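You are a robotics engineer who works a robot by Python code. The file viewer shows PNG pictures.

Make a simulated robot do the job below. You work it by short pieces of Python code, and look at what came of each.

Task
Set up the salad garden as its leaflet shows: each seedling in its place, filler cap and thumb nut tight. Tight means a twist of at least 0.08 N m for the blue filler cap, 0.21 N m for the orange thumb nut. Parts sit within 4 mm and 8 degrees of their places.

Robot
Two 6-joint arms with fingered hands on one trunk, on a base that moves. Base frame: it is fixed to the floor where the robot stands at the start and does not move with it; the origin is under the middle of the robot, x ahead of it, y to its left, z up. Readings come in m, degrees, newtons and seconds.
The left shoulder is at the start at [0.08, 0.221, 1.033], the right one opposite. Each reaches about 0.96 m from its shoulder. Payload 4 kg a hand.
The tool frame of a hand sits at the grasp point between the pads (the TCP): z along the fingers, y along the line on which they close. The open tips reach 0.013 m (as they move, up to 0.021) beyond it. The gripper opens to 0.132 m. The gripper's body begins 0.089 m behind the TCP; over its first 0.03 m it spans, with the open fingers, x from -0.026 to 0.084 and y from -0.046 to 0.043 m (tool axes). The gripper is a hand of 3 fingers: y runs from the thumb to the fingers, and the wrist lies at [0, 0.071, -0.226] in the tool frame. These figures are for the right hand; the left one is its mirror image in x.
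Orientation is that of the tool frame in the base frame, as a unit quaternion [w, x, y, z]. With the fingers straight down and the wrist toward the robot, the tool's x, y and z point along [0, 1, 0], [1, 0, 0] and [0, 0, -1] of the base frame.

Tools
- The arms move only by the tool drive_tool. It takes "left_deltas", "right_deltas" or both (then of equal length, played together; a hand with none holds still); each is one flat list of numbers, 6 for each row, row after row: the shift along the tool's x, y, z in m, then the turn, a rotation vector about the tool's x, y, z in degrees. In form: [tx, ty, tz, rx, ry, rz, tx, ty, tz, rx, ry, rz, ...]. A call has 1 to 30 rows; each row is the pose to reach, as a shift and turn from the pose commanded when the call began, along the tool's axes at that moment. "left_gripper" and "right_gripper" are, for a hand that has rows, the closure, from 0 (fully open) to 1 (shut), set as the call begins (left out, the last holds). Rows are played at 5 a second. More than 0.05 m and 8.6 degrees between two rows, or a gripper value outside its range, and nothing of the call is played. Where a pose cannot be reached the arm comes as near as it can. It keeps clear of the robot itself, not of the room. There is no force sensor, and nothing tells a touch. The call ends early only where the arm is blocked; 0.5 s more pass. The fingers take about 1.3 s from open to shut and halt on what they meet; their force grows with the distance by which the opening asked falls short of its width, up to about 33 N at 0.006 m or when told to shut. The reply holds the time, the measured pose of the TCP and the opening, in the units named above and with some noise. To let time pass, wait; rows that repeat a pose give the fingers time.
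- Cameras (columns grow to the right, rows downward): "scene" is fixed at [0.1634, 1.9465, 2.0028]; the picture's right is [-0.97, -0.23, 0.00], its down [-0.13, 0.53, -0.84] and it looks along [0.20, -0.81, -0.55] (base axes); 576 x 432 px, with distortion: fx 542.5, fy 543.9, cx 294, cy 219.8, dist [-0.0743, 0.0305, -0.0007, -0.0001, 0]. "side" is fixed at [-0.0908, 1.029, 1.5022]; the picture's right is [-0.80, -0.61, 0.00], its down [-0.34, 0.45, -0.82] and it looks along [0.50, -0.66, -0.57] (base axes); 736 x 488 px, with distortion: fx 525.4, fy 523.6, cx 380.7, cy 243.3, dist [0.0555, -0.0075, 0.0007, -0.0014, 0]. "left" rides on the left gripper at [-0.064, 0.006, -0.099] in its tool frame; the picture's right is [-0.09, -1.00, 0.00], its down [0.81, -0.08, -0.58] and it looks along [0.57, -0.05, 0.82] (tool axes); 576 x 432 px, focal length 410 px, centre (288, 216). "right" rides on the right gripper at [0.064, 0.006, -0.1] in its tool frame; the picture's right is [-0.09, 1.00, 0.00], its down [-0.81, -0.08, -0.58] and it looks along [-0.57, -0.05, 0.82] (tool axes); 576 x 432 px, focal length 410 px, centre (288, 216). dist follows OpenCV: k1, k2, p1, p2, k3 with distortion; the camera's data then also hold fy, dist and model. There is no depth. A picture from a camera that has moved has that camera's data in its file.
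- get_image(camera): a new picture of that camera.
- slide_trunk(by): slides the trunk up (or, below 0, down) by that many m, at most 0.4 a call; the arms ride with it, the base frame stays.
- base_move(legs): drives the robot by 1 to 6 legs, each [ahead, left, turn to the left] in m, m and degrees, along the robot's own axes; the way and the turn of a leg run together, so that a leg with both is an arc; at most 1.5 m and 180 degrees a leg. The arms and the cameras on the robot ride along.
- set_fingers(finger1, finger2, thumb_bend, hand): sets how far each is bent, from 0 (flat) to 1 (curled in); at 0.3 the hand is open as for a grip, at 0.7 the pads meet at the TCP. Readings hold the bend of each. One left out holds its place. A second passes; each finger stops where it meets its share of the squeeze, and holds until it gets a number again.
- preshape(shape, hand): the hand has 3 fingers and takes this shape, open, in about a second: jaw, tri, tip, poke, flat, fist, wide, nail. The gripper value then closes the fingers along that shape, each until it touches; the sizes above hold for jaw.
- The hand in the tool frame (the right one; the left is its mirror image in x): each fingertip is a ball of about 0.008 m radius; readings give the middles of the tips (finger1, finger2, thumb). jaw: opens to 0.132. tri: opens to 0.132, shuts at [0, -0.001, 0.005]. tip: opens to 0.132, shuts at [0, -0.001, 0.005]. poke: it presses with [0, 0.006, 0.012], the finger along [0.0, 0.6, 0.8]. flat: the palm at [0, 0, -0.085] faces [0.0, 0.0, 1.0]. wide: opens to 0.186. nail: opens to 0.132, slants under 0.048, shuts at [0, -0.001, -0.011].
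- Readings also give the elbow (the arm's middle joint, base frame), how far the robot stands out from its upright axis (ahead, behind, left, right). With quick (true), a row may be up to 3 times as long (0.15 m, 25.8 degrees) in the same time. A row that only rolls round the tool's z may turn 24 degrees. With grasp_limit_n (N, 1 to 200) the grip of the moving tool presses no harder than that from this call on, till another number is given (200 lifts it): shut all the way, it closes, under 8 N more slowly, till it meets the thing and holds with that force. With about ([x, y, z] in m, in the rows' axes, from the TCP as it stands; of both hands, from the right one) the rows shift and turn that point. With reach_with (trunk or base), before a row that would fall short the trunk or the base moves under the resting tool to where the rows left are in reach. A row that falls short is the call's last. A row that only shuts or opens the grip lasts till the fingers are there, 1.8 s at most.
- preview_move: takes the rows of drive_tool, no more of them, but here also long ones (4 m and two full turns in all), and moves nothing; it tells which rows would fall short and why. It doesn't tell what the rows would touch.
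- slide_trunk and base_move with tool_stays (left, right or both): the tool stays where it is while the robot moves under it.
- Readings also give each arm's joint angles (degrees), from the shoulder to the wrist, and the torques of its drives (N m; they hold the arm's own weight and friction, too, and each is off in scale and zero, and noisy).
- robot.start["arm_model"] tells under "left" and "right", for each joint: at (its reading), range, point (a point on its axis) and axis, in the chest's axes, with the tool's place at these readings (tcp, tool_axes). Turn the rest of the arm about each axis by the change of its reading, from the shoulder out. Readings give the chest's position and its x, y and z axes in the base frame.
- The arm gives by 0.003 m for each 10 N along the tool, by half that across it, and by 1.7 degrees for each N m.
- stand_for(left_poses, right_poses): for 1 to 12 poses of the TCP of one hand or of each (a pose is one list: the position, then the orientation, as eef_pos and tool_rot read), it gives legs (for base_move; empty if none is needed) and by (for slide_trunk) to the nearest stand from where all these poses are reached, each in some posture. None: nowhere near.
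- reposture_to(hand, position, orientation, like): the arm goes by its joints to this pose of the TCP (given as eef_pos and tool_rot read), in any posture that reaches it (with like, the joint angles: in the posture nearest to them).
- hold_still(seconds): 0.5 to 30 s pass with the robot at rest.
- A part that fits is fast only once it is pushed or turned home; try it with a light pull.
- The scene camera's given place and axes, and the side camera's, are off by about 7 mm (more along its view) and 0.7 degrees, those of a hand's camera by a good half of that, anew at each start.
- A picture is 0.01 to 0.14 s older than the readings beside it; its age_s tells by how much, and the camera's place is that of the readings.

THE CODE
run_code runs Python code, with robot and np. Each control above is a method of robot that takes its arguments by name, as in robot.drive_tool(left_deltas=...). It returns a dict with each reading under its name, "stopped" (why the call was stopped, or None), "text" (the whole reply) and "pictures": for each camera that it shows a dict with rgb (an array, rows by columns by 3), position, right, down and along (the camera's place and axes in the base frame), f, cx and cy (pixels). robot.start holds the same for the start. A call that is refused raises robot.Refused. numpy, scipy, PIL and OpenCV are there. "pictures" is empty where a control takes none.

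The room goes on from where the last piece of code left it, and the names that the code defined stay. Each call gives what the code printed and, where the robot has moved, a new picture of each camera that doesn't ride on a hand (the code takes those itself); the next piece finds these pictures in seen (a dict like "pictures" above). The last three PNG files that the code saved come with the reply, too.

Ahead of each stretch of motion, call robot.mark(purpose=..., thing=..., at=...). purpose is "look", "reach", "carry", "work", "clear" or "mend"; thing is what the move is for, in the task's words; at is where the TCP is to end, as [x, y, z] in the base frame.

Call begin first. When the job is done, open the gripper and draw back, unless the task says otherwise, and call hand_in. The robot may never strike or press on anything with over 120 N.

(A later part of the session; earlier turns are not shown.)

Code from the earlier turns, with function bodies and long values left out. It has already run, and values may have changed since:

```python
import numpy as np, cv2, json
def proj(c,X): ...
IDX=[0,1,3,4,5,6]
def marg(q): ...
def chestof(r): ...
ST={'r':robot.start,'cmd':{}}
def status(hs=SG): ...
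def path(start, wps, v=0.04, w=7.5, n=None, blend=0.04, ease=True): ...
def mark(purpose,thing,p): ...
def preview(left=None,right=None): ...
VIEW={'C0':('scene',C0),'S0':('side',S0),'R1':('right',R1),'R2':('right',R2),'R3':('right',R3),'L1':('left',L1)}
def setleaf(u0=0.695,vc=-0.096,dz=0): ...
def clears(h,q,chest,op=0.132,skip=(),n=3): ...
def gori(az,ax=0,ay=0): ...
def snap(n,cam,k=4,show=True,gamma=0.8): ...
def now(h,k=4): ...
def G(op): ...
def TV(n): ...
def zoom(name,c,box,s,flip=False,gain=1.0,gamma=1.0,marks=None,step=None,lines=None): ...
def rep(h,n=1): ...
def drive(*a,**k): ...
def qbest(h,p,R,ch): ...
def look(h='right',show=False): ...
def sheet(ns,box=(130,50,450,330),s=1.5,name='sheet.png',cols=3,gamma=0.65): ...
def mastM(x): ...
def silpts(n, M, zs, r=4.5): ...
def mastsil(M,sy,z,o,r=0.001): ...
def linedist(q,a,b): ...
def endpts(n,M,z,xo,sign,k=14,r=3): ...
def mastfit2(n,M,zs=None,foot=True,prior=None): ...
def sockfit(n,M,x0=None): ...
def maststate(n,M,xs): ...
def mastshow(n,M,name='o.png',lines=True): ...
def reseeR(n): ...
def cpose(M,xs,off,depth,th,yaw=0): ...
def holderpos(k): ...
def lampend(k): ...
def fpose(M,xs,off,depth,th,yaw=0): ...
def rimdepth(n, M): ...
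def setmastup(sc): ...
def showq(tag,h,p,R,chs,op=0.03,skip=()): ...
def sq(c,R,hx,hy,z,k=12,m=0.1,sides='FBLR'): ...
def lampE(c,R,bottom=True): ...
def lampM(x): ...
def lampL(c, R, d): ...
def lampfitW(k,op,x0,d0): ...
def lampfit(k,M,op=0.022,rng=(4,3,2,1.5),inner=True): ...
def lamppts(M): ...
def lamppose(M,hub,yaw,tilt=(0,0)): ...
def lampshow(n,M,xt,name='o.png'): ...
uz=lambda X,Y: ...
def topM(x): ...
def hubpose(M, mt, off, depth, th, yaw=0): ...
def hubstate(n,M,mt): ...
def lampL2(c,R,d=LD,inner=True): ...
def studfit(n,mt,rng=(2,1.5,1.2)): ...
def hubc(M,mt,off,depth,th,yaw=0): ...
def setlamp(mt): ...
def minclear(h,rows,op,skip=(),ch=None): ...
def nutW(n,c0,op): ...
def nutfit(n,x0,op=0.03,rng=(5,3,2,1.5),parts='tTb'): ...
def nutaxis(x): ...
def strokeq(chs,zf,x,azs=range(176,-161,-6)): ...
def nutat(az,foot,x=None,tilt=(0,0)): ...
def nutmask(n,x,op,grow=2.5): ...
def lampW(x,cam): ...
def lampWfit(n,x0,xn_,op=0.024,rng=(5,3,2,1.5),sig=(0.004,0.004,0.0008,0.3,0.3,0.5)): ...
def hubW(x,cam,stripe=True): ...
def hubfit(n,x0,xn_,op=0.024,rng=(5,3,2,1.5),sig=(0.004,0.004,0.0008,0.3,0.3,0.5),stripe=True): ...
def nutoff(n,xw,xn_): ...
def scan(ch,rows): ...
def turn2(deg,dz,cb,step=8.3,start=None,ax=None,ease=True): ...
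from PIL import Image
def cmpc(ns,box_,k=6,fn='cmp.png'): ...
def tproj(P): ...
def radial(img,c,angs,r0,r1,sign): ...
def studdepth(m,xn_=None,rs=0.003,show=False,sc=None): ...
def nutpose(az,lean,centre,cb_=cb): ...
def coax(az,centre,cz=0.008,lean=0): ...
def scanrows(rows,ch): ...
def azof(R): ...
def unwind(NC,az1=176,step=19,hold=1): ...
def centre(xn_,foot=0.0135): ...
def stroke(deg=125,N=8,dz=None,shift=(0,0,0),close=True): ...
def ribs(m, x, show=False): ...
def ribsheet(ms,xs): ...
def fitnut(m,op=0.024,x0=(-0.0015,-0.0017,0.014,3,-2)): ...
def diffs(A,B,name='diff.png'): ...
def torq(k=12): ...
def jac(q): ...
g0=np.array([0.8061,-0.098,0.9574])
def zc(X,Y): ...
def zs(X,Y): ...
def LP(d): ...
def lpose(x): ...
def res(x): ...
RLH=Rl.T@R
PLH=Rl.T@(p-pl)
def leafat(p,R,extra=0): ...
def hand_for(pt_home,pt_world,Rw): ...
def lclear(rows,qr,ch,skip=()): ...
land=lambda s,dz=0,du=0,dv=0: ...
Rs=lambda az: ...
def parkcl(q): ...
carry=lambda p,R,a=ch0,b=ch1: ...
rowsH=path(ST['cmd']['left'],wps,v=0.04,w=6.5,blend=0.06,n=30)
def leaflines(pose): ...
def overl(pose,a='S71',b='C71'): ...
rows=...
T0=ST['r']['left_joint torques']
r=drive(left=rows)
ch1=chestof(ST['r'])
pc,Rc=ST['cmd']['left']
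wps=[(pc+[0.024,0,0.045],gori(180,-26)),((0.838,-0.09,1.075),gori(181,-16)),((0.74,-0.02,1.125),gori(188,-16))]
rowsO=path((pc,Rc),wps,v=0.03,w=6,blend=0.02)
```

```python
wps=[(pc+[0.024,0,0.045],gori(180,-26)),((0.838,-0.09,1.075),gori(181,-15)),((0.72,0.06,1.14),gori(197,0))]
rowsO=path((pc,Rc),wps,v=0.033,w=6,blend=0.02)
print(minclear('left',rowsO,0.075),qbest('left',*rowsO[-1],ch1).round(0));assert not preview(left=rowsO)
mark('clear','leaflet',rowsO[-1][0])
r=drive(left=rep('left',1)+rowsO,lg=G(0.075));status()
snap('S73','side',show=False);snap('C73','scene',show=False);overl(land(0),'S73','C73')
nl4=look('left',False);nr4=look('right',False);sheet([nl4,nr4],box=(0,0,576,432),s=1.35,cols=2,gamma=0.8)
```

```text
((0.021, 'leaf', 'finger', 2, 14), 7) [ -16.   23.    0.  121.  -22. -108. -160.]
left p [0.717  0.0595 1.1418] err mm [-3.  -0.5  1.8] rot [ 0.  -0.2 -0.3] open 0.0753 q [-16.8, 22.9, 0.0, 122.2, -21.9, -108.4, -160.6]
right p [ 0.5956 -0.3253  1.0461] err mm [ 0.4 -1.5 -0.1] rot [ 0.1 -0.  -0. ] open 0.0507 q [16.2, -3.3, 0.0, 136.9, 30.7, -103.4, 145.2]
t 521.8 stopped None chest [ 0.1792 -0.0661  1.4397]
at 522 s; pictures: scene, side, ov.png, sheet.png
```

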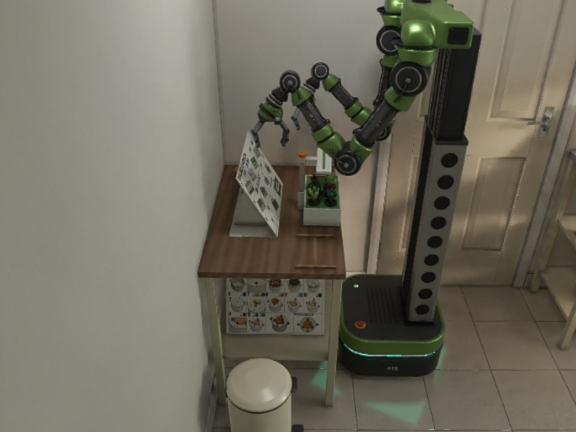

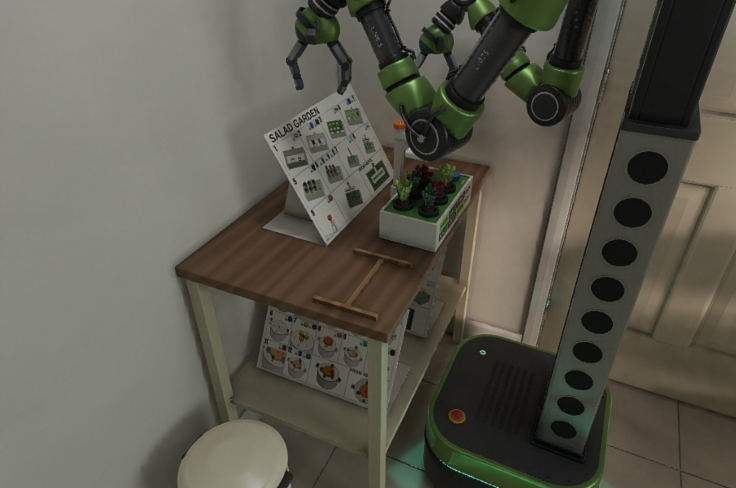

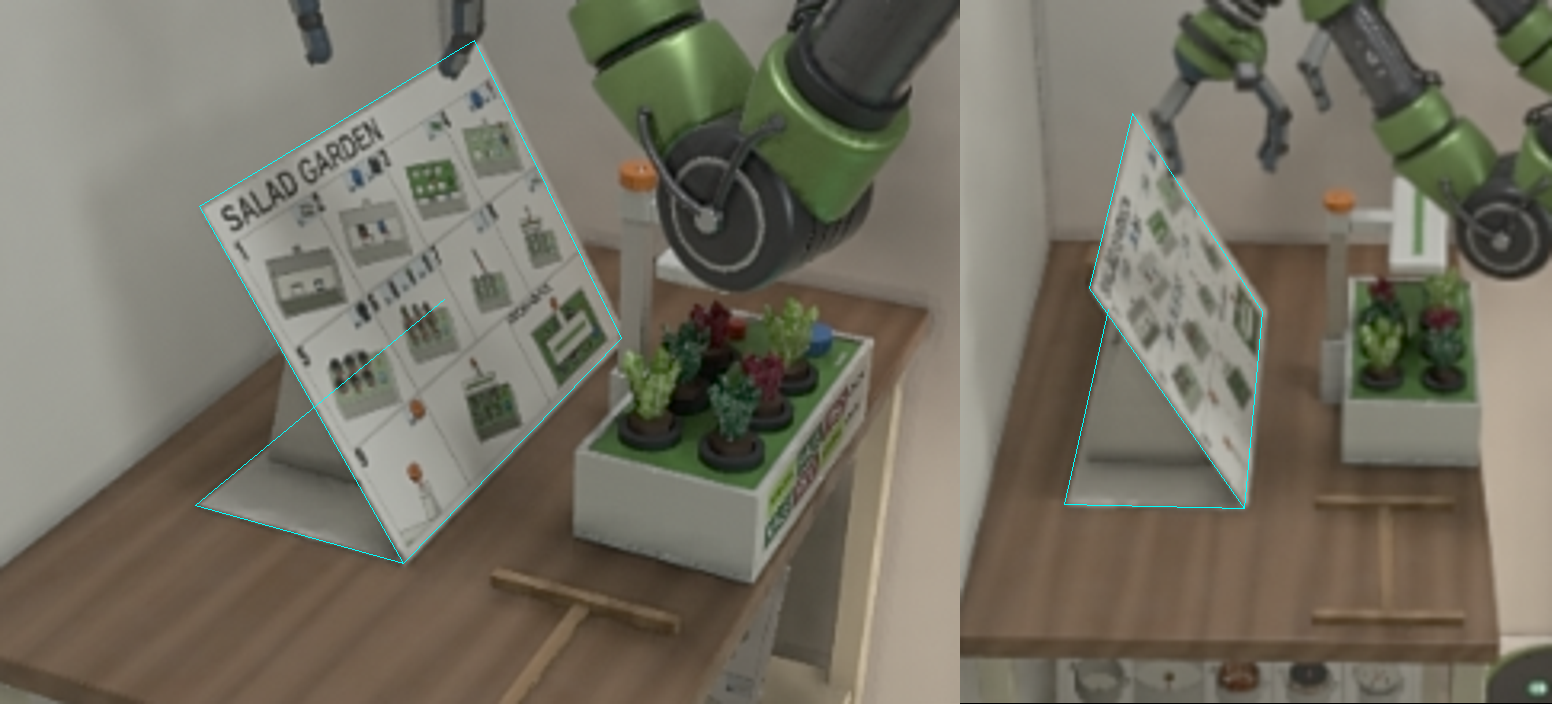

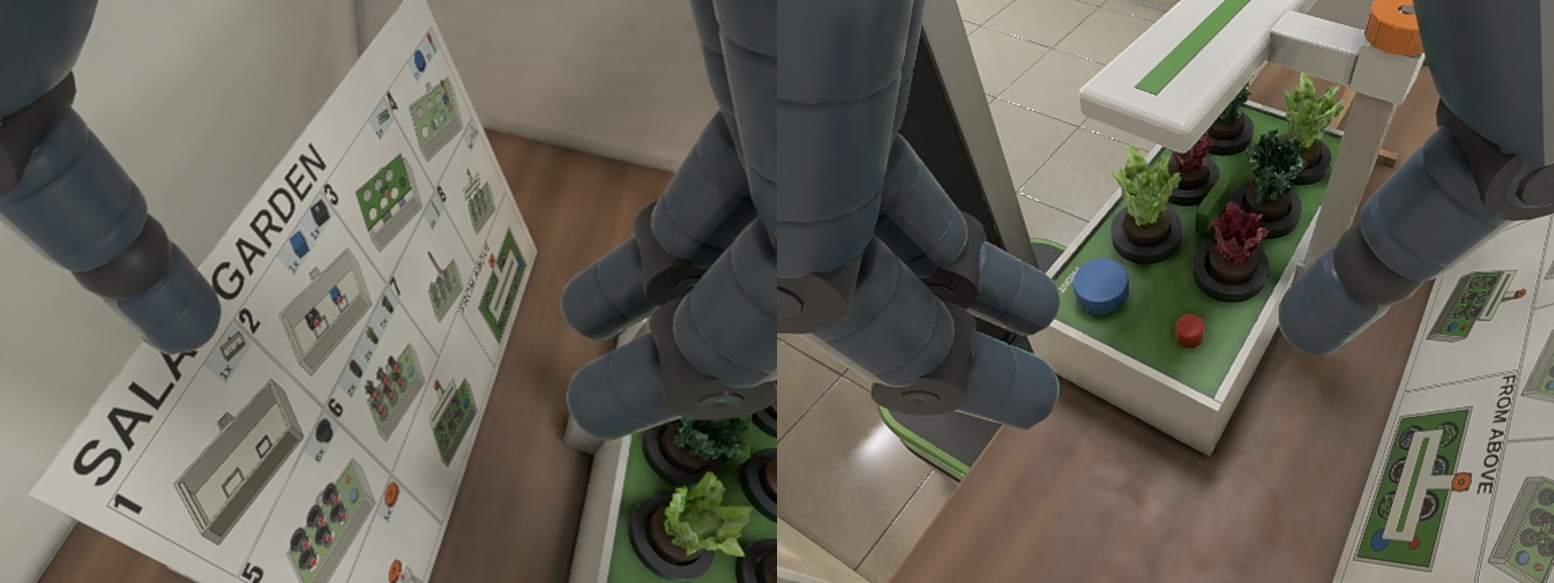

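```python
A=robot.start['pictures'];T=[]
for X in(A['side'],VIEW['S73'][1]): T.append(zoom('/tmp/_t.png',X,(165,70,505,350),2.3,gamma=0.7))
im=Image.new('RGB',(T[0].width*2,T[0].height));im.paste(T[0],(0,0));im.paste(T[1],(T[0].width,0));im.save('final_cmp.png')
zoom('final_r.png',VIEW[nr4][1],(90,90,390,432),3.4,flip=True,gamma=0.75).save('final_r.png')
q=np.array(ST['r']['left_joint angles']);print(clears('left',q,chestof(ST['r']),0.075),clears('right',np.array(ST['r']['right_joint angles']),chestof(ST['r']),0.05))
```

```text
[(0.107, 'lhead', 'elbow'), (0.132, 'leaf', 'finger'), (0.173, 'gusL2', 'finger')] [(0.082, 'rwall', 'wrist'), (0.122, 'lhead', 'finger'), (0.169, 'door', 'elbow')]
at 522 s; pictures: final_cmp.png, final_r.png
```

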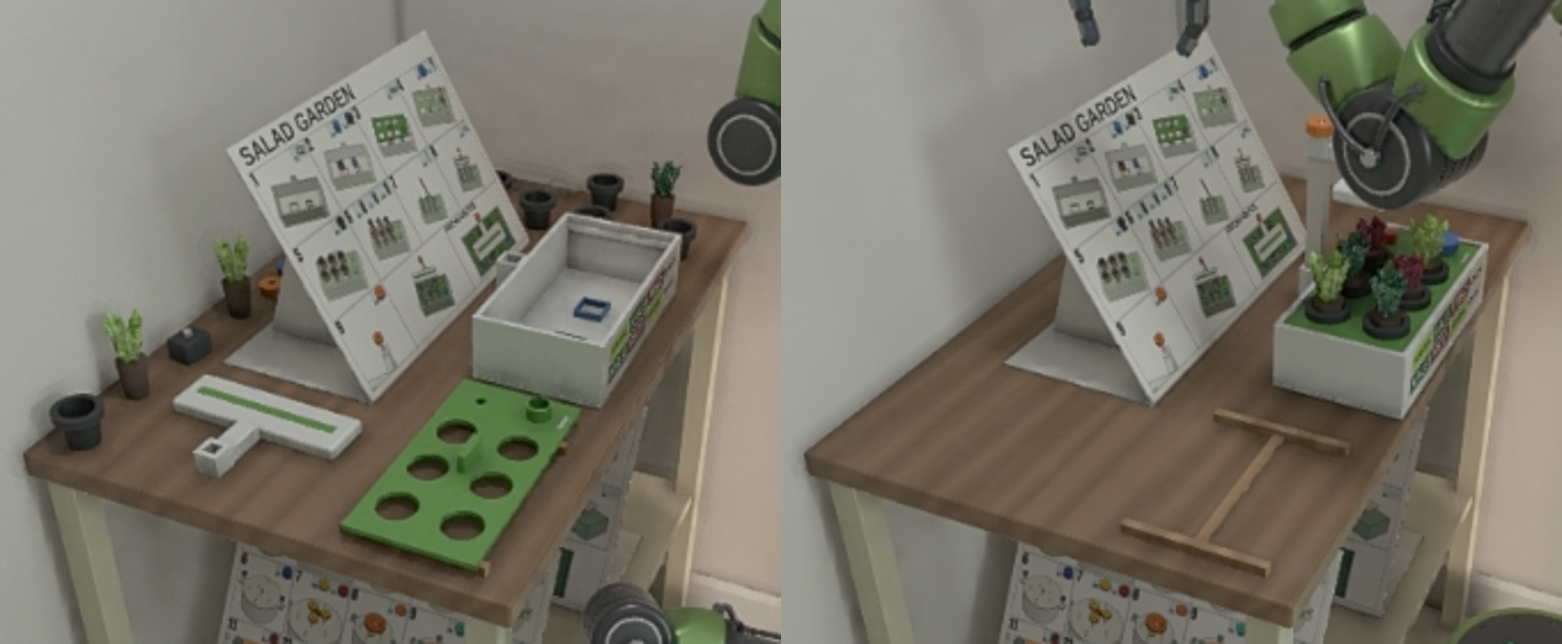

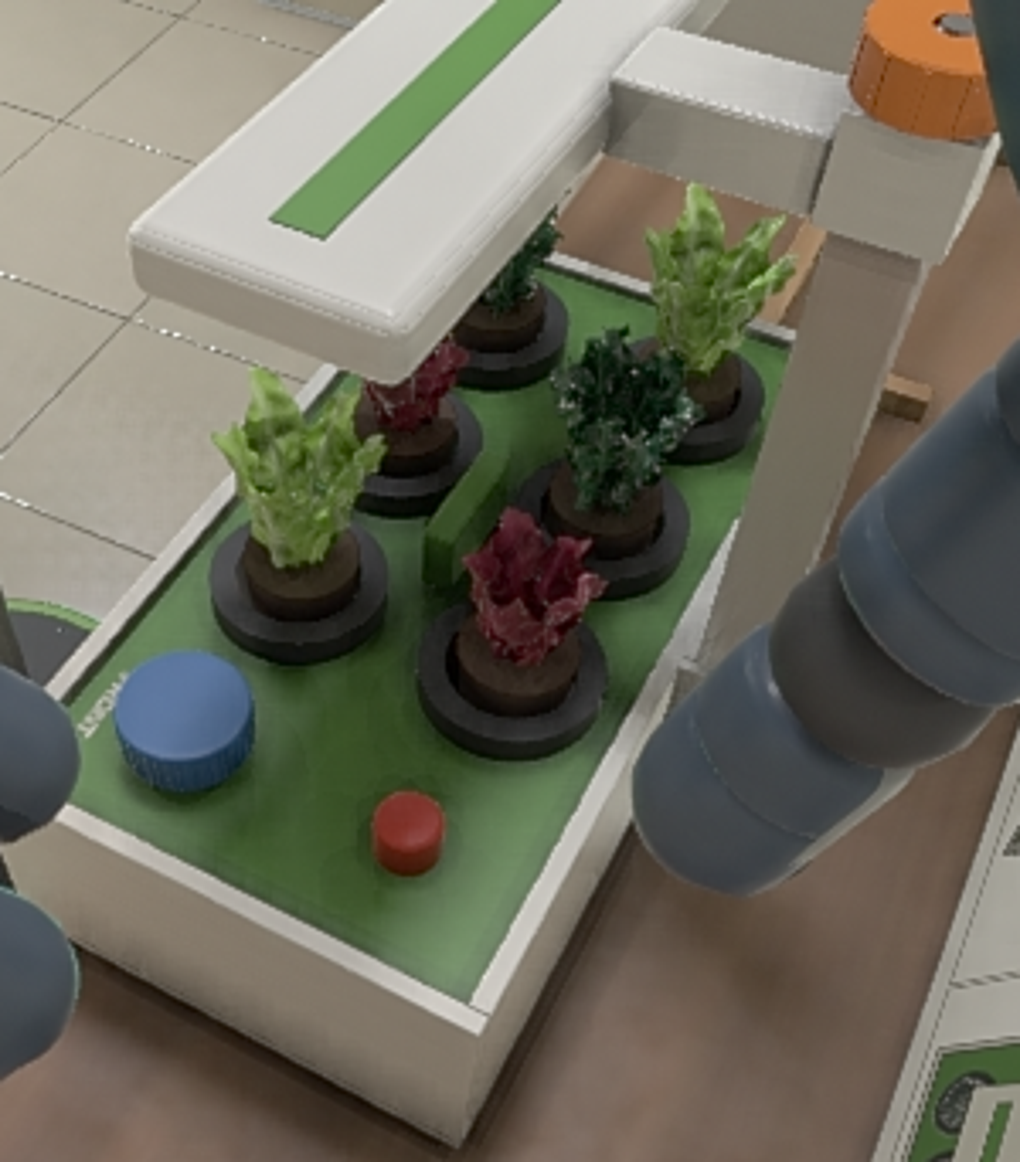

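Request:
hand_in()

```text
Handed in.
```

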